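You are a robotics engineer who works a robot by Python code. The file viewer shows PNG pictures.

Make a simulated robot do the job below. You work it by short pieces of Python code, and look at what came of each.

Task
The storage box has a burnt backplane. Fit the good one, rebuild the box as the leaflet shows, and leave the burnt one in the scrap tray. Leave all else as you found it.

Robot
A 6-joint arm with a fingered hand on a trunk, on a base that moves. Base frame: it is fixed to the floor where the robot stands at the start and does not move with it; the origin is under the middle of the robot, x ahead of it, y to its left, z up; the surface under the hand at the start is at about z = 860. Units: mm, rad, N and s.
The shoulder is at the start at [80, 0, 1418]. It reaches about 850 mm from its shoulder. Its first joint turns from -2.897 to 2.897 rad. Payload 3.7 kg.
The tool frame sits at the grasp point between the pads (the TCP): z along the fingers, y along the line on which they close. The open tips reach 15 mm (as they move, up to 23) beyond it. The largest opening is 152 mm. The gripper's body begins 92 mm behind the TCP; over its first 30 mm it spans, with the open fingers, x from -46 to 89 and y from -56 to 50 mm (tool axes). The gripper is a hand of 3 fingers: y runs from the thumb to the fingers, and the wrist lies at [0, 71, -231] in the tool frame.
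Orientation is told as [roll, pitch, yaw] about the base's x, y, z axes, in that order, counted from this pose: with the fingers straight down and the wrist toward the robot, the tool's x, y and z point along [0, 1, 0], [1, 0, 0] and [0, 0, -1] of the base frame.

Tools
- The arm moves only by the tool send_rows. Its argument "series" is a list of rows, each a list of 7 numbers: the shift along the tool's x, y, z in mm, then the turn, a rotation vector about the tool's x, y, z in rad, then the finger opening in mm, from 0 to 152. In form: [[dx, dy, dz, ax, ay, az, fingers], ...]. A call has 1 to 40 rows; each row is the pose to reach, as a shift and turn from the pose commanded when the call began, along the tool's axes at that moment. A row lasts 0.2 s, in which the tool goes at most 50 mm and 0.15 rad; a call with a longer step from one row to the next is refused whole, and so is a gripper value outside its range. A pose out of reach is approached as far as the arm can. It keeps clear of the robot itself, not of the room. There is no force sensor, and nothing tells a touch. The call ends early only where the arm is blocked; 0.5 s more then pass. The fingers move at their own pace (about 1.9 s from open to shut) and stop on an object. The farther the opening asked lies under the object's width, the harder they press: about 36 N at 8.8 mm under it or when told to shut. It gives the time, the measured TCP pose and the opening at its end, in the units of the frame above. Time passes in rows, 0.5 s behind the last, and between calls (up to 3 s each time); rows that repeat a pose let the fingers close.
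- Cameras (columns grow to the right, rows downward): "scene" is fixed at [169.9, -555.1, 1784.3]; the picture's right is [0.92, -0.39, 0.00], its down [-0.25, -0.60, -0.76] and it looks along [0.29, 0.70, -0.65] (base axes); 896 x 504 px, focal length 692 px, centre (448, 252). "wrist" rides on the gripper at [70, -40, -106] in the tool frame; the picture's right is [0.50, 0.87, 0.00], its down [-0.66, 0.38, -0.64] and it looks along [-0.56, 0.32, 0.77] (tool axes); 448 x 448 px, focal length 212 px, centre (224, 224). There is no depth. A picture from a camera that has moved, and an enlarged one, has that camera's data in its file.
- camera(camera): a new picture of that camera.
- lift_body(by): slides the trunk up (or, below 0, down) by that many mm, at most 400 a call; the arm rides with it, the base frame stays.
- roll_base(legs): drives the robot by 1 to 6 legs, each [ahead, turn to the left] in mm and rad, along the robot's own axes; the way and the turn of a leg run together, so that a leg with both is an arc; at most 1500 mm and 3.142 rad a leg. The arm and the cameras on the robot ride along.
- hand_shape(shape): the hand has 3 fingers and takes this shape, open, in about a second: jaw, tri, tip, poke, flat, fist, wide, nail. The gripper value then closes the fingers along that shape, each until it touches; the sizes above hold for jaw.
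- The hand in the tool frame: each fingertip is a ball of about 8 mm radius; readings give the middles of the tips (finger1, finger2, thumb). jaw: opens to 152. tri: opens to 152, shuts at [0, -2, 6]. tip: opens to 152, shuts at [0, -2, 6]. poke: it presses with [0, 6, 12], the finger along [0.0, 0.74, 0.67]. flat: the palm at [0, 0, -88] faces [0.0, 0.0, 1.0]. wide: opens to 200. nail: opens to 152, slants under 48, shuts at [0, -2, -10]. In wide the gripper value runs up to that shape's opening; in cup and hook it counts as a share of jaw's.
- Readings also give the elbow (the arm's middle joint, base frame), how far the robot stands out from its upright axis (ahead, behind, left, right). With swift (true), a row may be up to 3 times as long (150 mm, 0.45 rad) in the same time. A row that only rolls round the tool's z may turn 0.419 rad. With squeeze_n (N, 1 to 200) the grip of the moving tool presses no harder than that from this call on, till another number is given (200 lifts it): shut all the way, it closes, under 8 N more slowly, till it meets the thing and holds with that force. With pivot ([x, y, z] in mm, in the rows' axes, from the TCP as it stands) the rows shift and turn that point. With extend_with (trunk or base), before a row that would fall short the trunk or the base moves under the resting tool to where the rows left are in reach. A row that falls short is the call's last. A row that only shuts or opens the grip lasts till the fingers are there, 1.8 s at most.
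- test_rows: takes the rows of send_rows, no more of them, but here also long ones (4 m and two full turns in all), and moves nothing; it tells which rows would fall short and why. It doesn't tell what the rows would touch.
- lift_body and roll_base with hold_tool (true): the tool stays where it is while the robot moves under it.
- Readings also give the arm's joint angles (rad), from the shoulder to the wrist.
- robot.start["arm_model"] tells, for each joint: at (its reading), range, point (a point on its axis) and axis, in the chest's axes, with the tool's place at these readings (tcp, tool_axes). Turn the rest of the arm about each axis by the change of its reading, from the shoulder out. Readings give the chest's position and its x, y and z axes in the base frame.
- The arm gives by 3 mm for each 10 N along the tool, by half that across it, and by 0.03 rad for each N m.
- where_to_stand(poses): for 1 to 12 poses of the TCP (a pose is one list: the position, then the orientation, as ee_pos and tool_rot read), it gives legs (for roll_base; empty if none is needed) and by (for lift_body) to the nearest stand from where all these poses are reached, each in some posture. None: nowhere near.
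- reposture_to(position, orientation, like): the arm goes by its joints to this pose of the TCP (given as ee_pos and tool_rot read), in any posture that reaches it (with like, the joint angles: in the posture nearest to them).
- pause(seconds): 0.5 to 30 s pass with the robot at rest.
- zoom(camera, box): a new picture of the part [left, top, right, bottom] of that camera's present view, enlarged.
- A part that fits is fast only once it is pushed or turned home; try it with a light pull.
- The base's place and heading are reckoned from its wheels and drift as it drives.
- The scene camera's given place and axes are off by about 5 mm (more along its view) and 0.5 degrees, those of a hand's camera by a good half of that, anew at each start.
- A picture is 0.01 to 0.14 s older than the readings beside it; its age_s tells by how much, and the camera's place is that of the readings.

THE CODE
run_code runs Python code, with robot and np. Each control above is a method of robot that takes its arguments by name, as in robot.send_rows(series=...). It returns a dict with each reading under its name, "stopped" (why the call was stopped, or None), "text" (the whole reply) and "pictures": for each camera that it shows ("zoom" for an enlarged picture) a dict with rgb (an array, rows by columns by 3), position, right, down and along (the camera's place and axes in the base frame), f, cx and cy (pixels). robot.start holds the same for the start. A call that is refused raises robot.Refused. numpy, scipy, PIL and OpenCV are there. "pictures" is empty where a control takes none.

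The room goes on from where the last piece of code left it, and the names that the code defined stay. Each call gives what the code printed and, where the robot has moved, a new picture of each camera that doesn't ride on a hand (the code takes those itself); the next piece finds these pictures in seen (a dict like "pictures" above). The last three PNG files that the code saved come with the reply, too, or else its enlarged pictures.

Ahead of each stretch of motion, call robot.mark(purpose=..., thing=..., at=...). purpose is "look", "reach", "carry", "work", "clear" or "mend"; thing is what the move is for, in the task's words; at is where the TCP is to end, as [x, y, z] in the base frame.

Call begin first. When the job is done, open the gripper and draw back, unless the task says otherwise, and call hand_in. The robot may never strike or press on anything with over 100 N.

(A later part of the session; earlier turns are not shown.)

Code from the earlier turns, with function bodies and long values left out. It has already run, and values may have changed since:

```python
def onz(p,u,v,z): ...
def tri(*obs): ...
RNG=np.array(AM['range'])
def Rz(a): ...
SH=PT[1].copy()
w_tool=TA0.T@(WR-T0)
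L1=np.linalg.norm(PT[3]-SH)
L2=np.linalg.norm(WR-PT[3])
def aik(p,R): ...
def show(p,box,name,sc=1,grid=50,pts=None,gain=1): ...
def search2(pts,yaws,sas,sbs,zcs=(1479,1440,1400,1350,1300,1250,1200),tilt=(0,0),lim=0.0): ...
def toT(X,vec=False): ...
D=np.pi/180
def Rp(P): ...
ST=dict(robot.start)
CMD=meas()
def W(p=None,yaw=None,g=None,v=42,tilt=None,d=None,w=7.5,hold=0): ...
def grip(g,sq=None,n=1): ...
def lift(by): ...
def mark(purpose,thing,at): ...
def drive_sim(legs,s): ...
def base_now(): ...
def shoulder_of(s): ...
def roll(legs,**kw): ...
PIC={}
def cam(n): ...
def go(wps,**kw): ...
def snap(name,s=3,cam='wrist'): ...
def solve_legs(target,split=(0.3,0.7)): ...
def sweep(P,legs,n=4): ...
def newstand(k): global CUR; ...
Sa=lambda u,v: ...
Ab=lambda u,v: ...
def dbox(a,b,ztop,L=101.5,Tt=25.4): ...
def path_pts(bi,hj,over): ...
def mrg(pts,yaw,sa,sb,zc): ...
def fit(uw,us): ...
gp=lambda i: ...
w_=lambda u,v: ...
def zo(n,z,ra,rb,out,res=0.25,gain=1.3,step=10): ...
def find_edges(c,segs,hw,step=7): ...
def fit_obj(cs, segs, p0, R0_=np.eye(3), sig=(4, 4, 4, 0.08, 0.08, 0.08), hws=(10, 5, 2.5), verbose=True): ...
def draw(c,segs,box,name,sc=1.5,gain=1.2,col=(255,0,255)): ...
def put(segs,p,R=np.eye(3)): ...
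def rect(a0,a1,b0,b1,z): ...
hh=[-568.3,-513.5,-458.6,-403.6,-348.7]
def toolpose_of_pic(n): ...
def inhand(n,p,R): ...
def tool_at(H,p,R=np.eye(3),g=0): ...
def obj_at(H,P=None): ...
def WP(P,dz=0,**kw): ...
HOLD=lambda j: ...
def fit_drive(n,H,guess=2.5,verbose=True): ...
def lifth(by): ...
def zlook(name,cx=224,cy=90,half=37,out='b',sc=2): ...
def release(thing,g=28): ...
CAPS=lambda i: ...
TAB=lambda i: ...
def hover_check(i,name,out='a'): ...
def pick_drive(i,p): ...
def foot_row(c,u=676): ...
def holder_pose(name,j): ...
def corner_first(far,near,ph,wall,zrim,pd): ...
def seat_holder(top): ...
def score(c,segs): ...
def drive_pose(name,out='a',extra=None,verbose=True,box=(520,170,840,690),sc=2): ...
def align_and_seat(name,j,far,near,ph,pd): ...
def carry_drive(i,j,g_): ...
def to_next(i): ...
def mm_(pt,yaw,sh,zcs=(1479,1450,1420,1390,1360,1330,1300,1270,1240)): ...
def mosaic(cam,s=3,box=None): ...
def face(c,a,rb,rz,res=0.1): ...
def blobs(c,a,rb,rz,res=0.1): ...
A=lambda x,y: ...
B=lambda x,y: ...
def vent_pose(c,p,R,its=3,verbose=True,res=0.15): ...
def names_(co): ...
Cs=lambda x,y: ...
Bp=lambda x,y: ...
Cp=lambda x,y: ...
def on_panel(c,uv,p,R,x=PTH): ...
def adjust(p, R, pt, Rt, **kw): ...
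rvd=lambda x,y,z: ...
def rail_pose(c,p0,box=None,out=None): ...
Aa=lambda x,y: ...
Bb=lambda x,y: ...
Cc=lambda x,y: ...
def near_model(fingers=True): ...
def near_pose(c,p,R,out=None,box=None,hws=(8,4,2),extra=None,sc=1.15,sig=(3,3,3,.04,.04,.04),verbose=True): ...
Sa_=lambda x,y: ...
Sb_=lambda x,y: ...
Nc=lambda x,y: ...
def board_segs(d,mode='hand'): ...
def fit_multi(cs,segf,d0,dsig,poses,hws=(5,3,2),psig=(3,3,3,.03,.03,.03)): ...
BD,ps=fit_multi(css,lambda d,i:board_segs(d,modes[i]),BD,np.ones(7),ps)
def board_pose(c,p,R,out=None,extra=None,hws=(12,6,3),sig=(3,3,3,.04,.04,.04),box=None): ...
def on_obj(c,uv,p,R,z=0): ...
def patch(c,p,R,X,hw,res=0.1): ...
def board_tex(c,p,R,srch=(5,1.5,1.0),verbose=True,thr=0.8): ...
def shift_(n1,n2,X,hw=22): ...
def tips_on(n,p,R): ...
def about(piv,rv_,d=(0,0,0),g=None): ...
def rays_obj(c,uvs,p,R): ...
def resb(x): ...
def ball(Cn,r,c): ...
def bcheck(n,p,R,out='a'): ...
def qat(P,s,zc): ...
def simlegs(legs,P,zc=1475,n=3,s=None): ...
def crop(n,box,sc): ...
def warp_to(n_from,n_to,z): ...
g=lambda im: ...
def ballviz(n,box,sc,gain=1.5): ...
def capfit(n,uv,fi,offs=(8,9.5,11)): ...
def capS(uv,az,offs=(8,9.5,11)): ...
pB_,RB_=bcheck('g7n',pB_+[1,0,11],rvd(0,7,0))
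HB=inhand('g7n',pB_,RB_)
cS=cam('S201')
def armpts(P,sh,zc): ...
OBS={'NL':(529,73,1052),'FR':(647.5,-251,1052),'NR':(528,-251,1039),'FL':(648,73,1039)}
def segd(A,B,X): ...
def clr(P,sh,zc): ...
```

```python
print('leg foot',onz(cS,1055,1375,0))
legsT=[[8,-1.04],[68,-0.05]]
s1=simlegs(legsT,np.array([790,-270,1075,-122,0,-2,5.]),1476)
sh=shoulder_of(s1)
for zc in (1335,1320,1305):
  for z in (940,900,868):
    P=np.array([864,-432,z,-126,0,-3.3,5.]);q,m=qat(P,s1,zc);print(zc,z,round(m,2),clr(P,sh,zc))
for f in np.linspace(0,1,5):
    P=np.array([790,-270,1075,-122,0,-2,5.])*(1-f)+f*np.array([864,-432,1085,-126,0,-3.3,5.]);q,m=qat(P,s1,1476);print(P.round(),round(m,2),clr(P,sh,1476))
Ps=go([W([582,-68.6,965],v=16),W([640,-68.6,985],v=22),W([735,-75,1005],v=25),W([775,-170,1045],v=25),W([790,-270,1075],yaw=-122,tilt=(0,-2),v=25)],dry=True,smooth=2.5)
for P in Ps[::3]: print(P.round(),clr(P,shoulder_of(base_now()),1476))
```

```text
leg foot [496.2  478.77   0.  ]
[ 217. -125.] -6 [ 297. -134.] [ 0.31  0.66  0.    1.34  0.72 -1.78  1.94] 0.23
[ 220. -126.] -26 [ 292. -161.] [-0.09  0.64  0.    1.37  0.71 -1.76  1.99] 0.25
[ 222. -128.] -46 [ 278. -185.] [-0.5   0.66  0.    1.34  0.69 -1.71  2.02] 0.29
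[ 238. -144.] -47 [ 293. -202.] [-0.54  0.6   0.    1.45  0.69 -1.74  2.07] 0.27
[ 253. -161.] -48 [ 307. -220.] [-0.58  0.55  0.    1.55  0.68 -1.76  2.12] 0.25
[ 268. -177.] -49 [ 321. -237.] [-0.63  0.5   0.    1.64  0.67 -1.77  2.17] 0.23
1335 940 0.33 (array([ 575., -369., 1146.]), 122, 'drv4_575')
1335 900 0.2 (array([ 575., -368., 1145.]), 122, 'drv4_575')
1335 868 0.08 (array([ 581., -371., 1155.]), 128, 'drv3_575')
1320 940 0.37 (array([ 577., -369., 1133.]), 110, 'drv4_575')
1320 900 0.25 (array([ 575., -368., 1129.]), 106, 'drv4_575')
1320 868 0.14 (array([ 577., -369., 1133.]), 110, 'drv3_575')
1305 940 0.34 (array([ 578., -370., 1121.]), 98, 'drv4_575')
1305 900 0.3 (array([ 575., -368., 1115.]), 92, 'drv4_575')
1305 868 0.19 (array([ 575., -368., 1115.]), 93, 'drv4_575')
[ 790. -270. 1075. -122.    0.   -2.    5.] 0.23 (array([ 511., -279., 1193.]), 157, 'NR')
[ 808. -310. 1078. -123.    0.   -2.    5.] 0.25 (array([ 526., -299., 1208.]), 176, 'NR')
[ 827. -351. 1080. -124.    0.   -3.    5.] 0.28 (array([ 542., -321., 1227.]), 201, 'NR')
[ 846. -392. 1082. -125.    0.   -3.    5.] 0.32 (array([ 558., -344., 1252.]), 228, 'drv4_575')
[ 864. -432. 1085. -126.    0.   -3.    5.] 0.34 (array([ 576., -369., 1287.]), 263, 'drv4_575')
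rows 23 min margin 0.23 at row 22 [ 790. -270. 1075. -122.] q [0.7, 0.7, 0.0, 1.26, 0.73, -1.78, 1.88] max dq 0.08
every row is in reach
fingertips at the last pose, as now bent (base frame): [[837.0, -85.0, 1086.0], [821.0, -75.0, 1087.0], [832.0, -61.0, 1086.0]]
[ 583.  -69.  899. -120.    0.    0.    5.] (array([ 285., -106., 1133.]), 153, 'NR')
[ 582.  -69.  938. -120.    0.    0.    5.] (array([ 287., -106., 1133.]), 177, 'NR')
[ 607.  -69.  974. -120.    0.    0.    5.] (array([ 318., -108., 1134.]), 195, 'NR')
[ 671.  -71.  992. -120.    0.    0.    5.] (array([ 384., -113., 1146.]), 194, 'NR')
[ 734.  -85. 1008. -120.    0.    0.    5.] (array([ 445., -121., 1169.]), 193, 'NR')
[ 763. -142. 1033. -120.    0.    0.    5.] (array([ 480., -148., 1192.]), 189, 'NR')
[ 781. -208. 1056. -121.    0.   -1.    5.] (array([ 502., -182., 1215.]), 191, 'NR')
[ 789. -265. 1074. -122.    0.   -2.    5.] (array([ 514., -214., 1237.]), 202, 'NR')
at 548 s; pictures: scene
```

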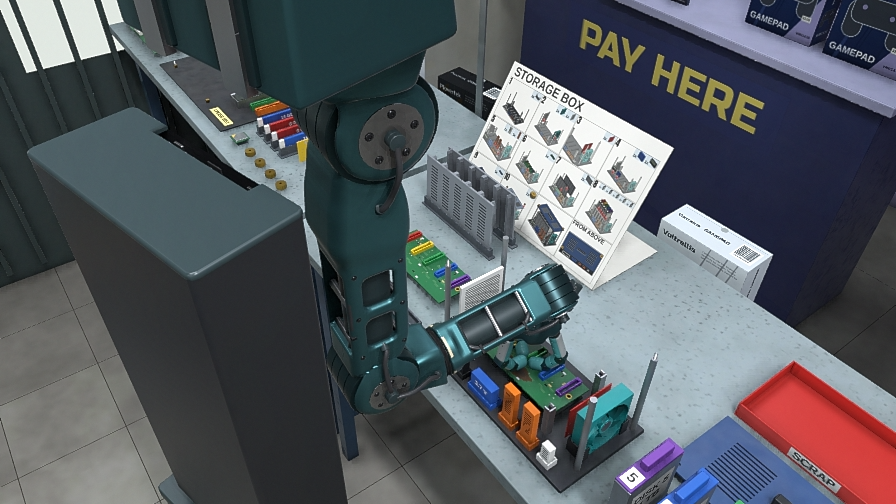

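```python
mark('carry','burnt backplane',[864,-432,868])
go([W([582,-69.8,906],v=8),W([582,-69.8,968],v=18),W([640,-69.8,987],v=22),W([735,-75,1005],v=25),W([775,-170,1045],v=25),W([790,-270,1075],yaw=-122,tilt=(0,-2),v=25)],smooth=2.5)
p,R=obj_at(HB);pB_,RB_=bcheck('g8n',p,R);print(inhand('g8n',pB_,RB_)[0],HB[0])
```

```text
rows 23 min margin 0.23 at row 22 [ 790. -270. 1075. -122.] q [0.7, 0.7, 0.0, 1.26, 0.73, -1.78, 1.88] max dq 0.08
t 552.8 stop None meas [ 785.83 -269.07 1075.43 -121.81   -0.04   -2.17    8.4 ] err [-4.17  0.93  0.43  0.19 -0.04 -0.17] trunk 1476.4 q [0.703, 0.684, 0.0, 1.29, 0.733, -1.792, 1.883] tips [[12.9, 6.7, -9.4], [-6.4, 3.2, -10.4], [-0.1, -14.1, -10.7]]
board [ 794.   -269.68 1075.54] [ 0.54 -0.59 -0.64] n 14 inl 13 med 0.60
rel [-7.75  0.67  0.08]
[[-0.4, -11.7, 9.9], [-15.2, 1.2, 10.3], [-0.8, 12.8, 10.9]]
[ 6.93 -3.51  0.36] [ 6.69 -3.57  0.4 ]
at 553 s; pictures: scene, a.png
```

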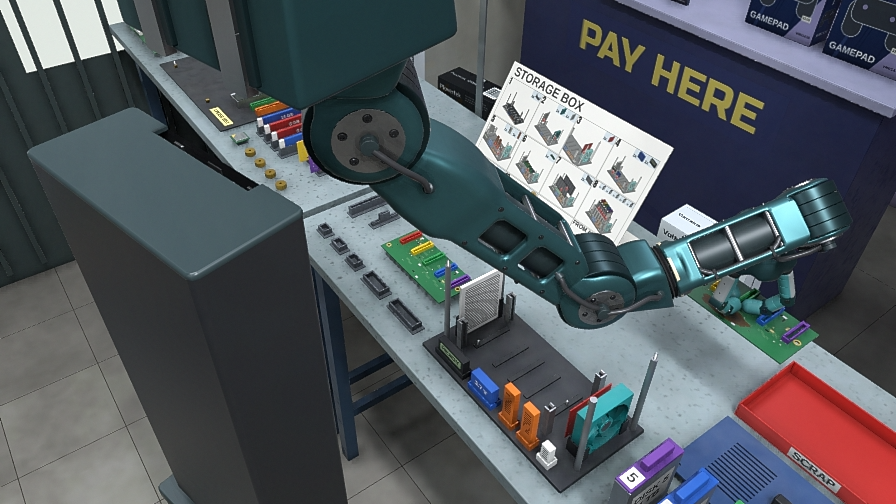

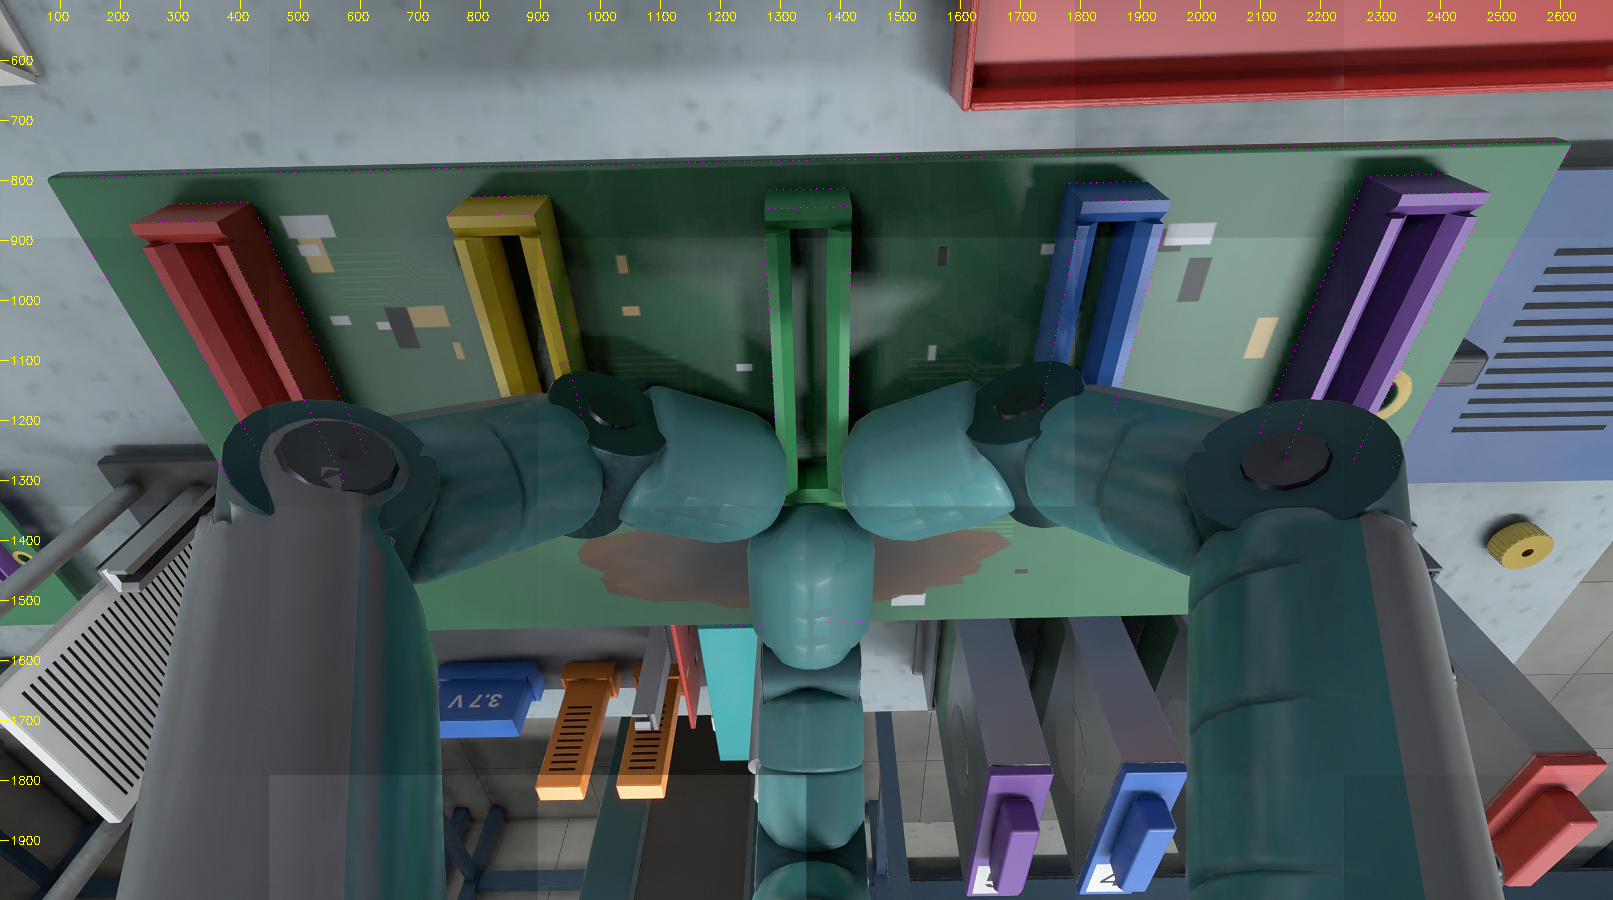

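```python
snap('S202',6,'scene')
HB=inhand('g8n',pB_,RB_)
mark('carry','burnt backplane',[864,-432,868])
roll(legsT,hold_tool=True);newstand(4)
go([W([868,-436,1090],yaw=-125.5,tilt=(0,-2.2),v=25)],smooth=2)
lift(-160)
p,R=obj_at(HB);pB_,RB_=bcheck('g9n',p,R);print(inhand('g9n',pB_,RB_)[0],HB[0])
show(PIC['g9n'],(0,0,2688,2000),'a',sc=.55,grid=200,gain=1.1)
```

```text
t 563.8 stop None meas [ 789.17 -266.78 1075.8  -122.2    -0.01   -1.83    8.4 ] err [ 0.02  0.47  0.94 -0.04 -0.03 -0.04] trunk 1476.5 q [-0.628, 0.482, 0.0, 1.672, 0.675, -1.787, 2.182] tips [[12.7, 8.4, -9.8], [-6.4, 3.2, -10.4], [-0.1, -14.1, -10.7]]
base [ 273.76 -177.13] -48.470134084765846 shoulder [ 326.8  -237.02]
rows 10 min margin 0.22 at row 0 [ 791.76 -272.84 1075.36 -122.27] q [-0.62, 0.49, 0.0, 1.65, 0.68, -1.78, 2.17] max dq 0.13
t 566.3 stop None meas [ 867.36 -437.31 1090.11 -125.27   -0.26   -2.33    8.4 ] err [-0.64 -1.31  0.11  0.23 -0.26 -0.13] trunk 1476.5 q [-0.36, 0.913, 0.0, 0.883, 0.707, -1.63, 1.792] tips [[12.7, 8.4, -9.8], [-6.4, 3.2, -10.4], [-0.1, -14.1, -10.7]]
t 568.9 stop None meas [ 868.   -437.77  931.61 -125.26   -0.28   -2.35    8.4 ] err [-0.   -1.77  1.61  0.24 -0.28 -0.15] trunk 1316.3 q [-0.36, 0.911, 0.0, 0.892, 0.707, -1.635, 1.796] tips [[12.7, 8.4, -9.8], [-6.4, 3.2, -10.4], [-0.1, -14.1, -10.7]]
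board [ 875.73 -439.24  931.25] [ 0.81 -1.57 -3.67] n 14 inl 14 med 0.45
rel [-7.96  1.26  0.16]
[[-1.7, -12.9, 10.5], [-15.3, 1.6, 10.7], [-0.8, 13.0, 10.9]]
[ 7.21 -3.57  0.48] [ 6.93 -3.51  0.36]
at 569 s; pictures: scene, a.png
```

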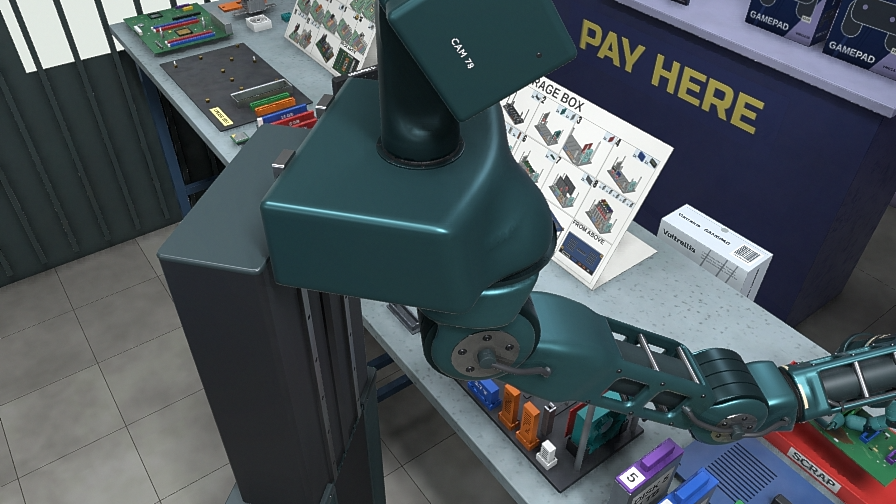

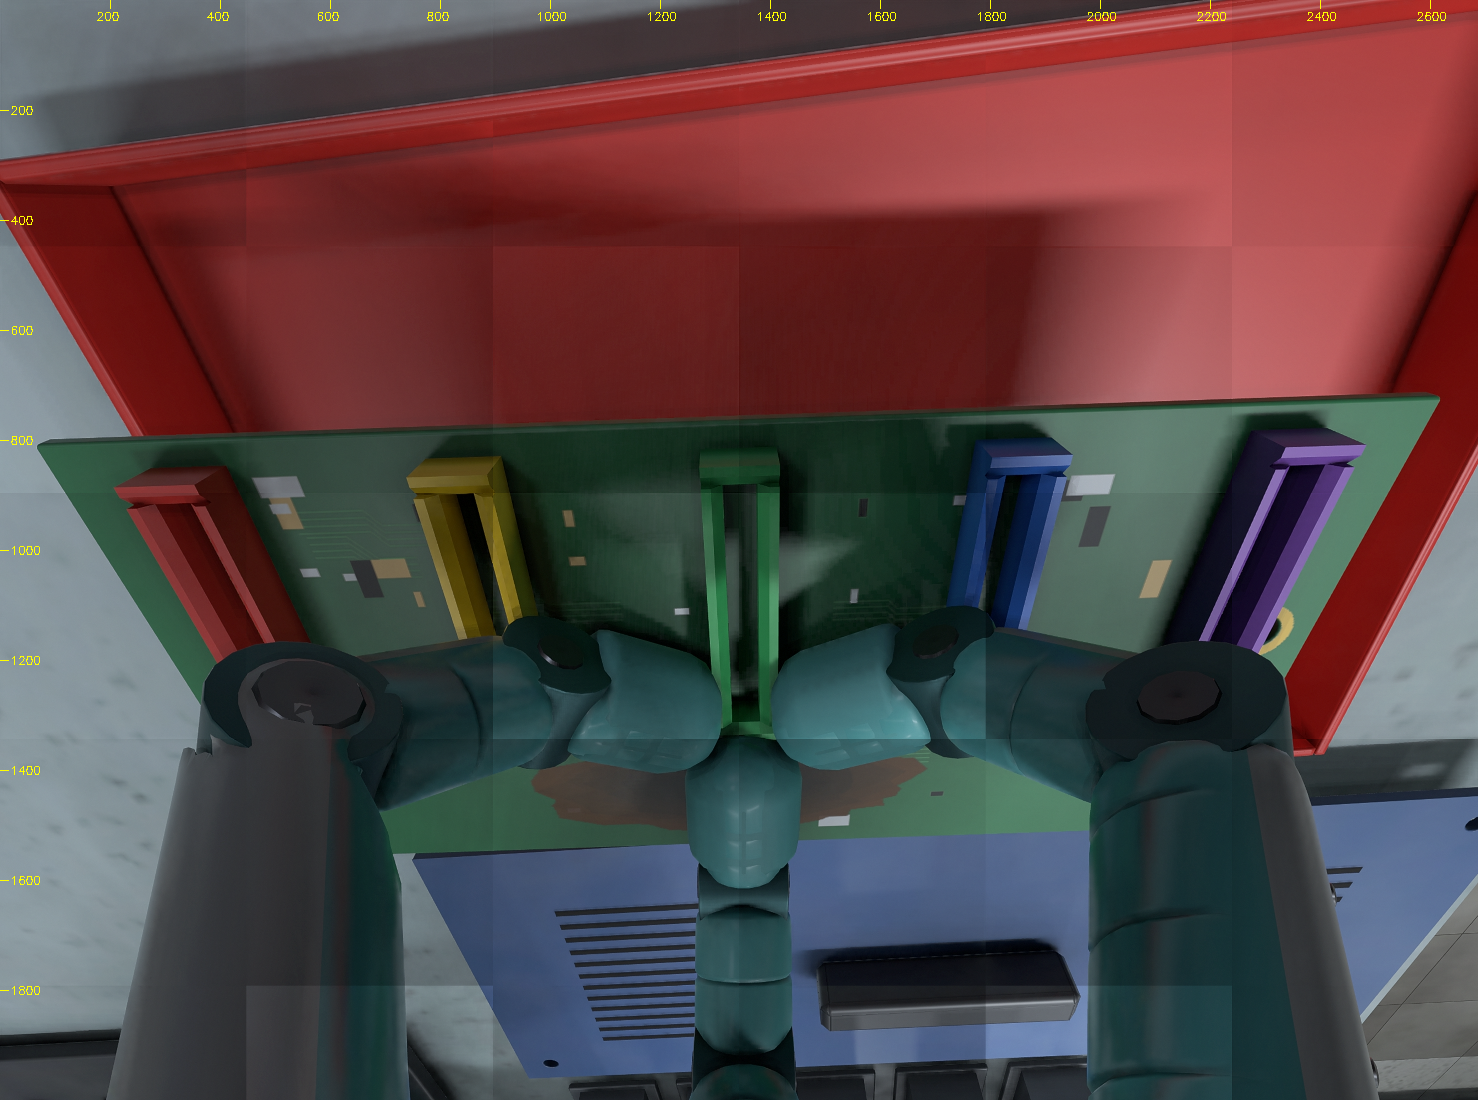

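```python
c=cam('g9n')
print('rim FL',onz(c,5,333,890),'rim NR',onz(c,2403,1368,890),'rim left',onz(c,258,788,890),'rim far',onz(c,1400,150,890))
print('floor FL',onz(c,205,336,864),'floor left',onz(c,440,780,864),'floor right',onz(c,2530,705,864))
print(tri((c,205,336),(cS,2000+738/2,950+332/2)),tri((c,0,325),(cS,2000+766/2,950+270/2)))
print((np.array([[44,100,0],[44,-100,0],[-44,100,0],[-44,-100,0]])@RB_.T+pB_).round(1))
for zc in (1316,):
  for z in (900,866):
    P=np.array([868,-438,z,-125.5,0,-1,5.]);q,m=qat(P,base_now(),zc);print(zc,z,round(m,2),clr(P,shoulder_of(base_now()),zc))
```

```text
rim FL [ 957.65 -323.24  890.  ] rim NR [ 810.77 -591.56  890.  ] rim left [ 918.34 -322.28  890.  ] rim far [ 958.11 -450.81  890.  ]
floor FL [ 957.77 -323.21  864.  ] floor left [ 912.55 -324.82  864.  ] floor right [ 896.71 -589.24  864.  ]
(array([ 956.86, -326.67,  865.61]), array([2.05, 2.05])) (array([ 957.4 , -325.86,  890.85]), array([1.65, 1.65]))
[[ 926.  -342.3  933.9]
 [ 913.2 -541.8  930.9]
 [ 838.2 -336.6  931.6]
 [ 825.4 -536.2  928.6]]
1316 900 0.17 (array([ 589., -374., 1142.]), 120, 'drv4_575')
1316 866 0.06 (array([ 594., -376., 1152.]), 130, 'drv3_575')
at 569 s; pictures: none, as the robot has not moved
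```

```python
mark('carry','burnt backplane',[868,-439,866])
go([W([868,-439,874],tilt=(-.6,-1.4),v=16),W([868,-439,865.5],v=3)],smooth=1.4)
p,R=obj_at(HB);pB_,RB_=bcheck('g10n',p,R);print(inhand('g10n',pB_,RB_)[0],HB[0])
sP=drive_sim([[-68,0.05],[-8,1.04]],base_now());print(sP,shoulder_of(sP))
for zc in (1476,1440,1400,1360):
    print(zc,[round(qat(np.array([599,240,z,-120,0,0,26.]),sP,zc)[1],2) for z in (880,920,1000,1085)],clr(np.array([599,240,880,-120,0,0,26.]),shoulder_of(sP),zc))
```

```text
rows 8 min margin 0.08 at row 7 [ 868.  -439.   865.5 -125.5] q [-0.36, 0.95, 0.0, 0.57, 0.7, -1.42, 1.62] max dq 0.08
t 571.0 stop None meas [ 868.04 -440.04  867.52 -125.27   -0.55   -1.68    8.3 ] err [ 0.04 -1.04  2.02  0.23  0.05 -0.28] trunk 1316.3 q [-0.36, 0.949, 0.0, 0.571, 0.705, -1.426, 1.618] tips [[12.7, 8.4, -9.8], [-5.0, 2.7, -11.3], [-0.1, -14.1, -10.7]]
board [ 875.52 -441.56  867.51] [-0.18  0.05 -3.89] n 14 inl 14 med 0.35
rel [-7.92  1.3   0.04]
[[-1.8, -13.0, 10.1], [-14.0, 1.1, 11.2], [-1.1, 12.9, 10.9]]
[ 7.22 -3.51  0.28] [ 6.93 -3.51  0.36]
[ 220.17 -125.31    0.24] [ 297.8  -105.99]
1476 [np.float64(0.17), np.float64(0.13), np.float64(0.08), np.float64(0.03)] (array([ 387.,  -11., 1159.]), 89, 'NL')
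1440 [np.float64(0.13), np.float64(0.1), np.float64(0.06), np.float64(0.02)] (array([ 384.,  -14., 1121.]), 78, 'NL')
1400 [np.float64(0.1), np.float64(0.08), np.float64(0.04), np.float64(-0.0)] (array([ 385.,  -13., 1081.]), 66, 'NL')
1360 [np.float64(0.08), np.float64(0.06), np.float64(0.02), np.float64(-0.02)] (array([ 389.,   -8., 1044.]), 56, 'NL')
at 571 s; pictures: scene, a.png
```

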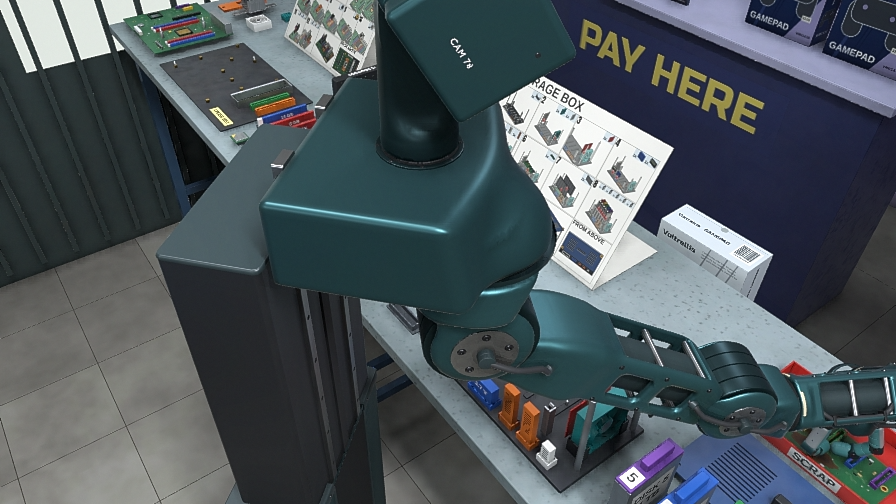

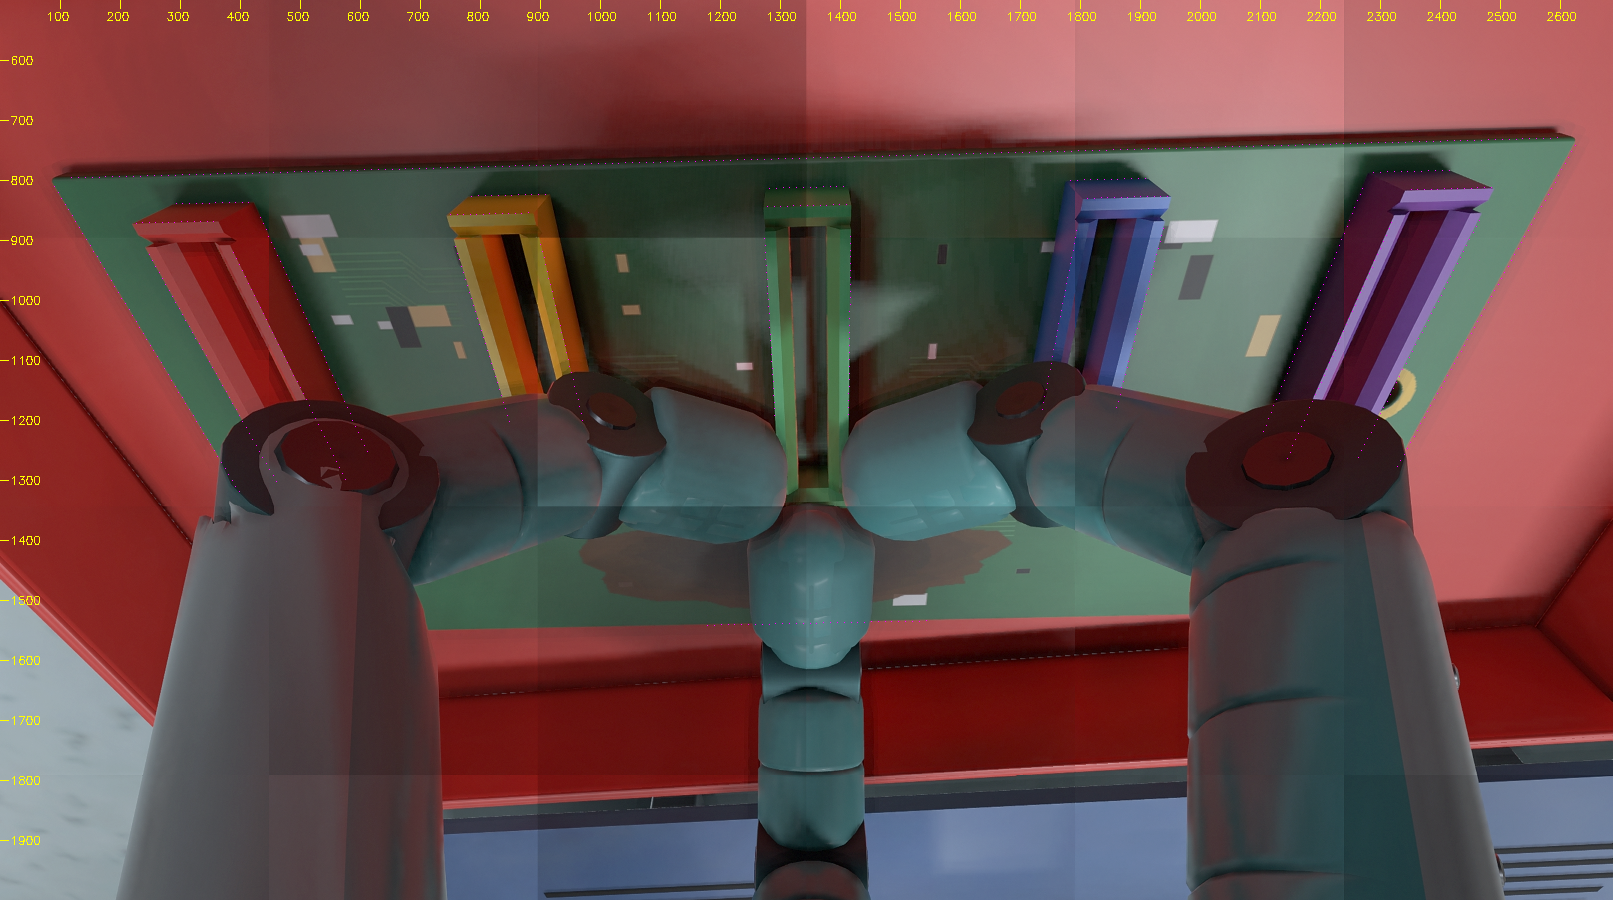

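```python
ptsA={'gb':(599,240,880),'gbU':(599,240,1020),'bx':(582,-69,880),'bxU':(590,-69,1020),'r2':(789,310,971),'r2U':(789,310,1010),'r1':(733,331,977),'r1U':(733,331,1020),'fs':(641,-70,980),'fsU':(641,-70,1060),'ns':(538.4,-50,984),'nsU':(538.4,-50,1065)}
for zc in (1479,1440,1400):
  print('zc',zc)
  for sa in (280,300,320,340,360):
    row=[]
    for sb in (-130,-100,-70,-40,-10,20):
        m=mrg(list(ptsA.values()),-120,sa,sb,zc);row.append('%5.2f %-4s'%(m.min(),list(ptsA)[m.argmin()]))
    print(sa,' | '.join(row))
```

```text
zc 1479
280 -0.61 r2   | -0.44 r2   | -0.29 r2   | -0.14 r2   | -0.08 nsU  | -0.13 nsU 
300 -0.47 r2   | -0.30 r2   | -0.14 r2   | -0.04 nsU  | -0.10 nsU  | -0.16 nsU 
320 -0.33 r2   | -0.16 r2   |  0.01 r2   | -0.05 nsU  | -0.12 nsU  | -0.19 nsU 
340 -0.20 r2   | -0.02 r2   | -0.01 nsU  | -0.07 nsU  | -0.15 nsU  | -0.22 nsU 
360 -0.09 gbU  | -0.07 nsU  | -0.05 nsU  | -0.09 nsU  | -0.18 nsU  | -0.25 nsU 
zc 1440
280 -0.46 r2   | -0.29 r2   | -0.13 r2   | -0.14 nsU  | -0.19 nsU  | -0.23 nsU 
300 -0.31 r2   | -0.14 r2   | -0.11 nsU  | -0.16 nsU  | -0.22 nsU  | -0.26 nsU 
320 -0.17 r2   | -0.06 nsU  | -0.12 nsU  | -0.18 nsU  | -0.24 nsU  | -0.29 nsU 
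340 -0.12 nsU  | -0.12 nsU  | -0.13 nsU  | -0.20 nsU  | -0.27 nsU  | -0.32 nsU 
360 -0.17 nsU  | -0.18 nsU  | -0.16 nsU  | -0.23 nsU  | -0.30 nsU  | -0.36 nsU 
zc 1400
280 -0.32 r2   | -0.19 nsU  | -0.23 nsU  | -0.26 nsU  | -0.30 nsU  | -0.33 nsU 
300 -0.18 nsU  | -0.21 nsU  | -0.25 nsU  | -0.29 nsU  | -0.32 nsU  | -0.35 nsU 
320 -0.19 nsU  | -0.23 nsU  | -0.27 nsU  | -0.31 nsU  | -0.35 nsU  | -0.38 nsU 
340 -0.21 nsU  | -0.25 nsU  | -0.29 nsU  | -0.33 nsU  | -0.37 nsU  | -0.41 nsU 
360 -0.27 nsU  | -0.28 nsU  | -0.31 nsU  | -0.35 nsU  | -0.40 nsU  | -0.43 nsU
at 571 s; pictures: none, as the robot has not moved
```

```python
mark('clear','burnt backplane',[868,-439,1027])
grip(19)
lift(161)
m=snap('g11n',3);show(m,(0,0,1344,1344),'a',sc=.7,grid=100)
lg,cost=solve_legs([214.6,-125.5,13.75*D],split=(.9,.1));print(lg,cost)
s0=base_now();s1=drive_sim(lg,s0);dth=s0[2]-s1[2]
tgt=np.array([600,240,1075.]);pre=np.r_[s0[:2]+(Rz(dth)@np.r_[tgt[:2]-s1[:2],0])[:2],tgt[2]];print(pre,-120+dth/D)
Ps=go([W(pre,yaw=-120+dth/D,tilt=(0,0),g=26,v=30)],dry=True,smooth=2)
```

```text
t 572.3 stop None meas [ 867.94 -439.14  866.66 -125.25   -0.45   -1.49   19.1 ] err [-0.06 -0.14  1.16  0.25  0.15 -0.09] trunk 1316.2 q [-0.36, 0.948, 0.0, 0.569, 0.705, -1.426, 1.618] tips [[17.6, 10.9, -10.0], [-8.8, 5.1, -12.6], [-0.4, -17.3, -10.8]]
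t 574.9 stop None meas [ 866.52 -438.71 1026.26 -125.21   -0.37   -1.48   19.4 ] err [-1.48  0.29 -0.24  0.29  0.23 -0.08] trunk 1477.0 q [-0.36, 0.949, 0.0, 0.564, 0.707, -1.424, 1.614] tips [[16.0, 9.2, -10.4], [-15.0, 8.1, -10.0], [-0.4, -17.3, -10.8]]
[[np.float64(-71.89955315844492), np.float64(0.15545495962998693)], [np.float64(-7.988839239827214), np.float64(0.9304912411815257)]] 6.162975822039155e-29
[ 776.76 -347.76 1075.  ] -182.22013408476585
rows 10 min margin 0.06 at row 9 [ 776.76 -347.76 1075.   -182.22] q [-0.56, 0.4, 0.0, 1.82, 0.16, -1.53, 2.95] max dq 0.22
every row is in reach
fingertips at the last pose, as now bent (base frame): [[828.0, -172.0, 1085.0], [821.0, -141.0, 1085.0], [851.0, -151.0, 1085.0]]
at 575 s; pictures: scene, a.png
```

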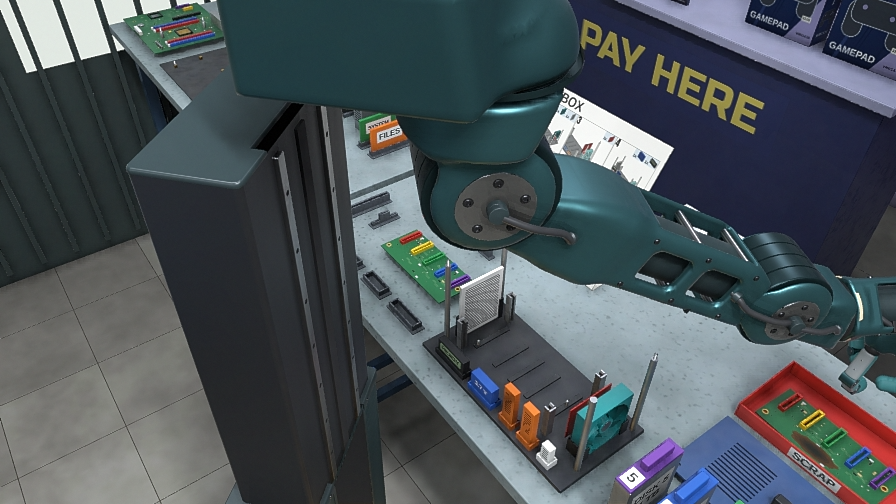

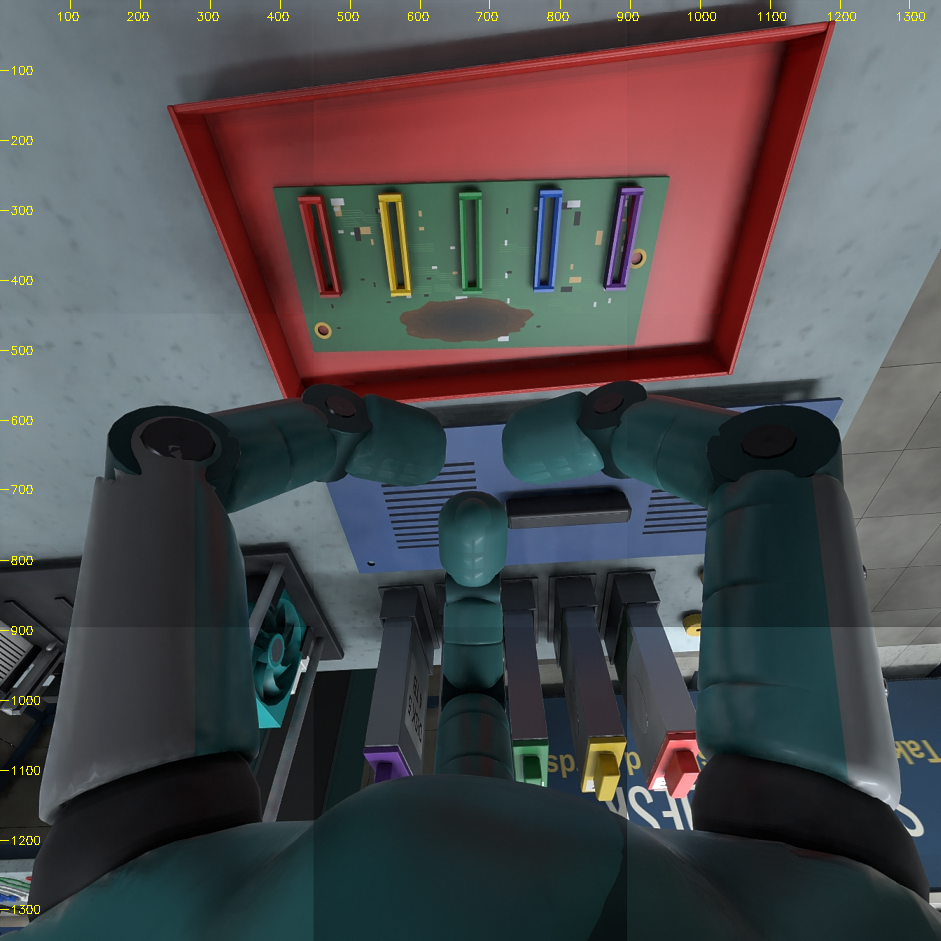

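```python
mark('reach','good backplane',[600,240,881])
go([W(pre,yaw=-120+dth/D,tilt=(0,0),g=26,v=30)],smooth=2)
CMD[3]=-120;roll(lg);newstand(5)
m=snap('gb0',6);show(m,(0,0,2688,2000),'a',sc=.55,grid=200,gain=1.1)
show(PIC['S202'],(2250,1300,3950,2900),'b',sc=.8,grid=200,gain=1.4)
```

```text
rows 10 min margin 0.06 at row 9 [ 776.76 -347.76 1075.   -182.22] q [-0.56, 0.4, 0.0, 1.82, 0.16, -1.53, 2.95] max dq 0.22
t 577.2 stop None meas [ 774.12 -349.27 1075.07 -182.09    0.08   -0.1    25.4 ] err [-2.64 -1.51  0.07  0.13  0.08 -0.1 ] trunk 1477.0 q [-0.555, 0.393, 0.0, 1.829, 0.164, -1.539, 2.941] tips [[18.4, 9.9, -9.0], [-18.9, 11.5, -10.1], [-0.1, -20.7, -10.1]]
t 580.8 stop None meas [ 604.2   234.91 1075.47 -119.87    0.1     0.07   25.4 ] err [-0.33 -1.07  0.38  0.02  0.01  0.01] trunk 1476.8 q [-0.557, 0.396, 0.0, 1.827, 0.164, -1.541, 2.941] tips [[18.4, 9.9, -9.0], [-19.2, 11.3, -10.5], [-0.1, -20.7, -10.1]]
base [ 217.31 -124.99] 13.9249698049808 shoulder [ 294.96 -105.73]
at 581 s; pictures: scene, a.png, b.png
```

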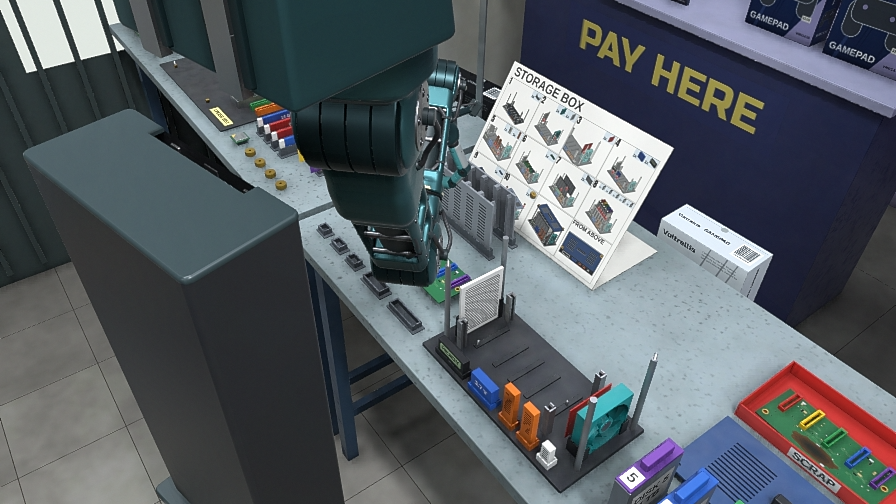

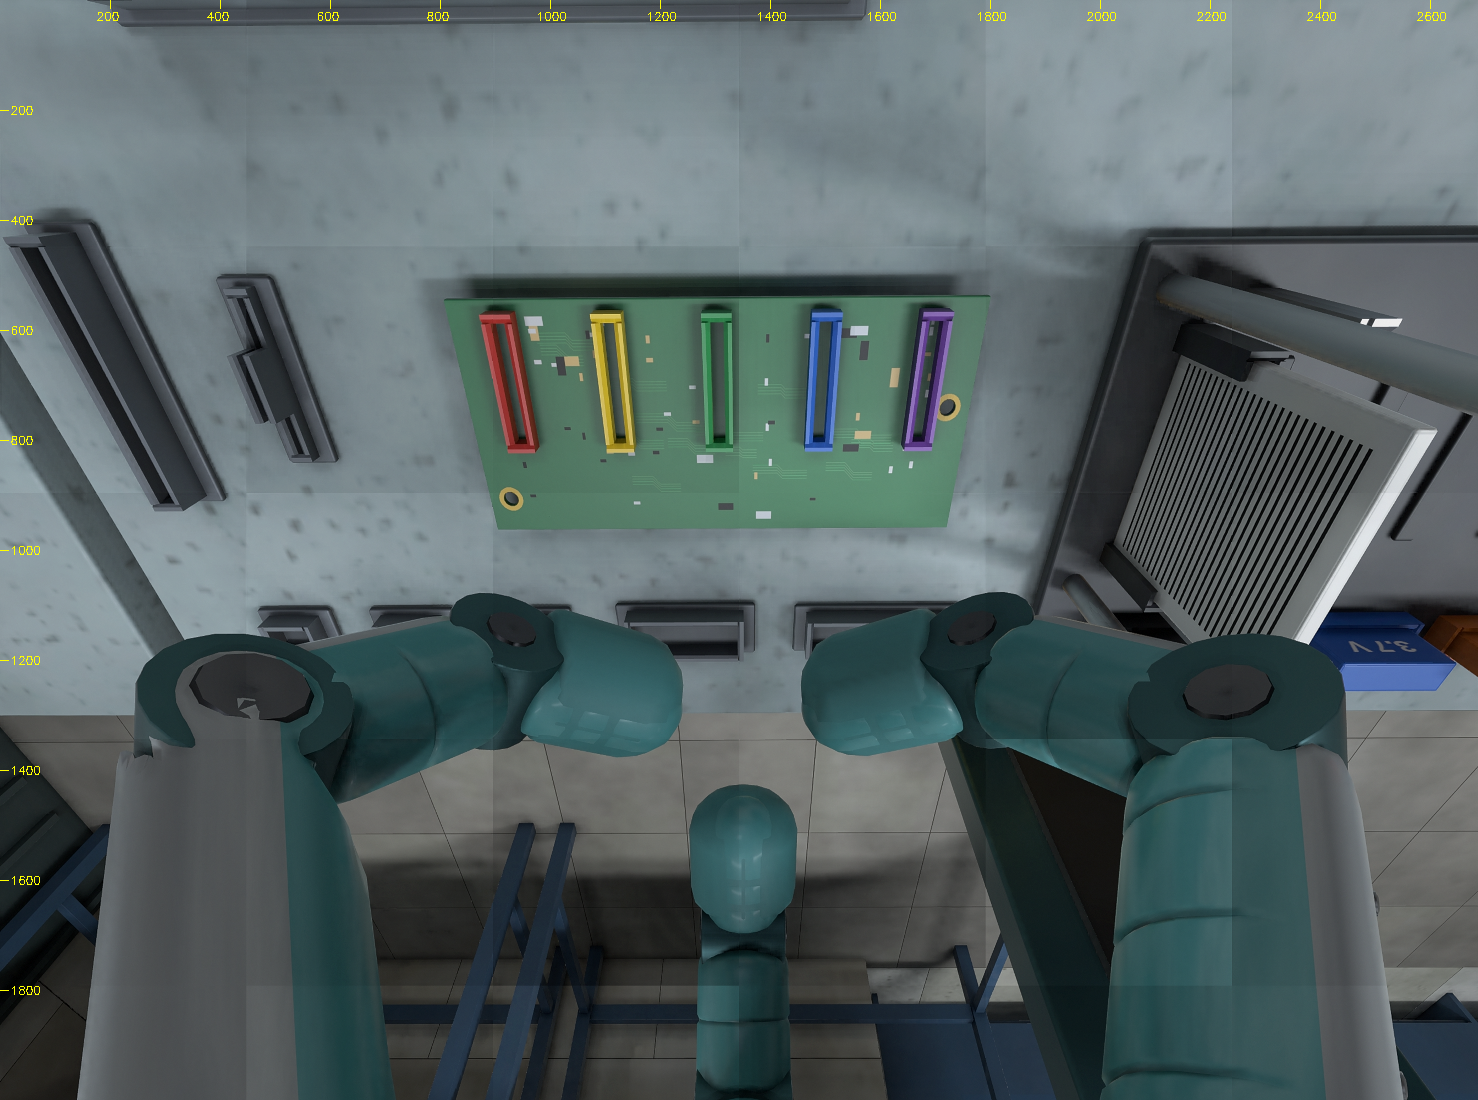

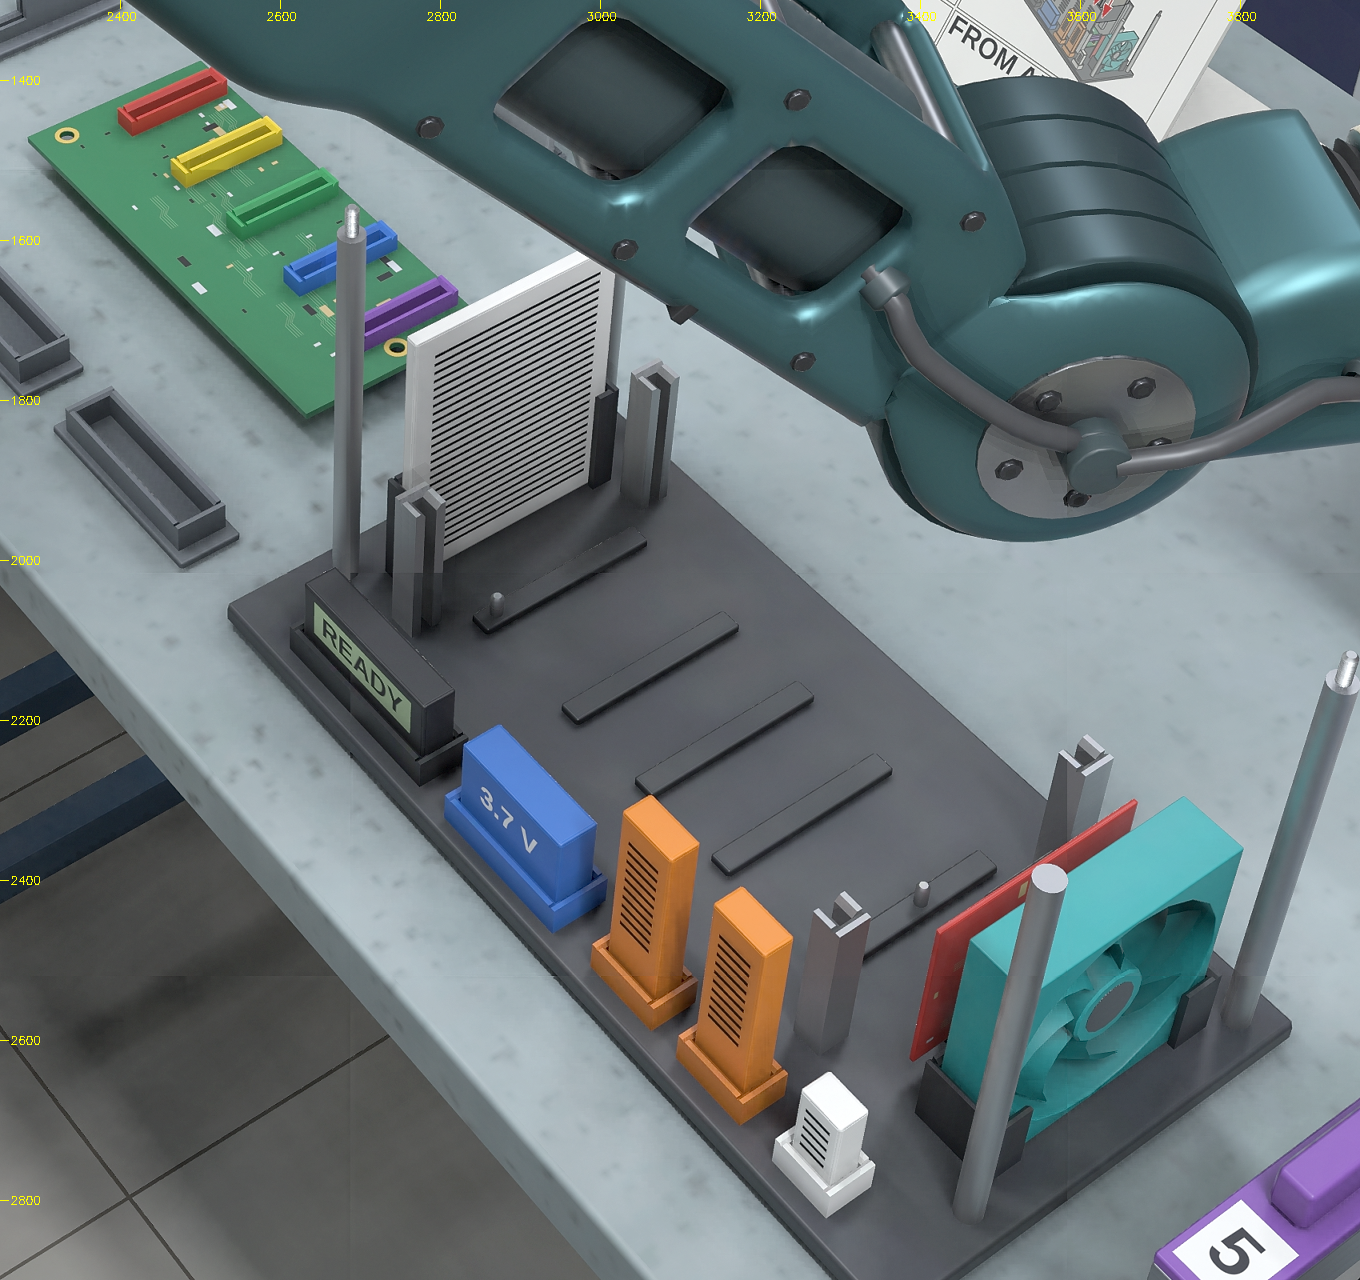

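```python
c=cam('gb0')
print(onz(c,810,543,881),onz(c,1798,537,881),onz(c,905,960,881),onz(c,1720,957,881))
p0=np.mean([onz(c,810,543,881),onz(c,1798,537,881),onz(c,905,960,881),onz(c,1720,957,881)],0)
pG,RG=board_tex(c,p0,np.eye(3),srch=(5,2,1),thr=.7)
pG2,RG2=fit_obj(c,board_segs(BD,'all'),pG,RG,hws=(6,3,2))
draw(c,put(board_segs(BD,'all'),pG,RG),(750,450,1900,1050),'a',sc=1.3)
print(toolpose_of_pic('gb0')[0],CMD)
print('plate corner',onz(c,2085,437,873.3))
```

```text
[643.99 342.8  881.  ] [645.41 145.25 881.  ] [556.95 342.9  881.  ] [558.22 144.12 881.  ]
board [600.48 243.76 880.2 ] [-0.06  0.    0.44] n 29 inl 28 med 0.11
fit [600.29 243.73 880.09] rot [ 0.05 -0.28  0.41] n 650 inl 0.94 med 0.17
[ 604.22  234.95 1075.51] [ 604.53  235.98 1075.1  -119.89    0.09    0.06   26.  ]
plate corner [661.2   90.51 873.3 ]
at 581 s; pictures: a.png
```

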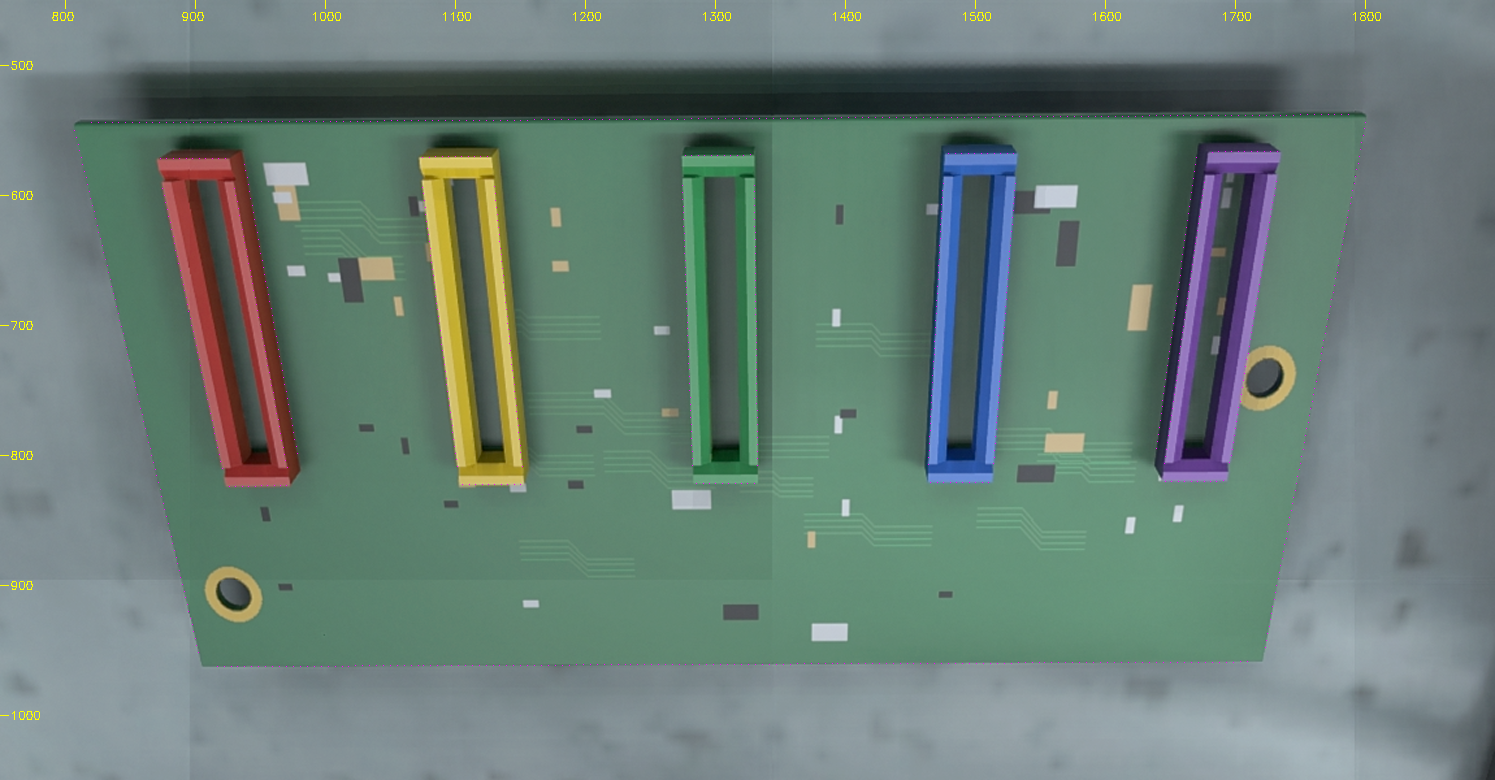

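```python
mark('reach','good backplane',[595.6,243.8,880])
go([W([596,244,930],yaw=-119.6,tilt=(0,0),v=36),W([596,244,893],v=16)],smooth=2)
pG,RG=bcheck('gb1',pG,RG)
```

```text
rows 9 min margin 0.06 at row 0 [ 604.03  236.46 1066.47 -119.87] q [-0.56, 0.39, 0.0, 1.8, 0.16, -1.51, 2.94] max dq 0.11
t 583.1 stop None meas [ 595.73  242.95  894.25 -119.85    0.      0.06   25.4 ] err [-0.27 -1.05  1.25 -0.25  0.    0.06] trunk 1476.8 q [-0.588, 0.29, 0.0, 1.281, 0.185, -0.894, 2.852] tips [[18.4, 9.9, -9.0], [-19.2, 11.3, -10.5], [-0.1, -20.7, -10.1]]
board [601.17 243.84 880.13] [ 0.05 -0.01  0.46] n 13 inl 13 med 0.32
rel [-5.29 -0.71 13.94]
[[5.6, -18.5, 22.9], [-27.6, -0.7, 24.5], [5.1, 17.2, 24.0]]
at 583 s; pictures: scene, a.png
```

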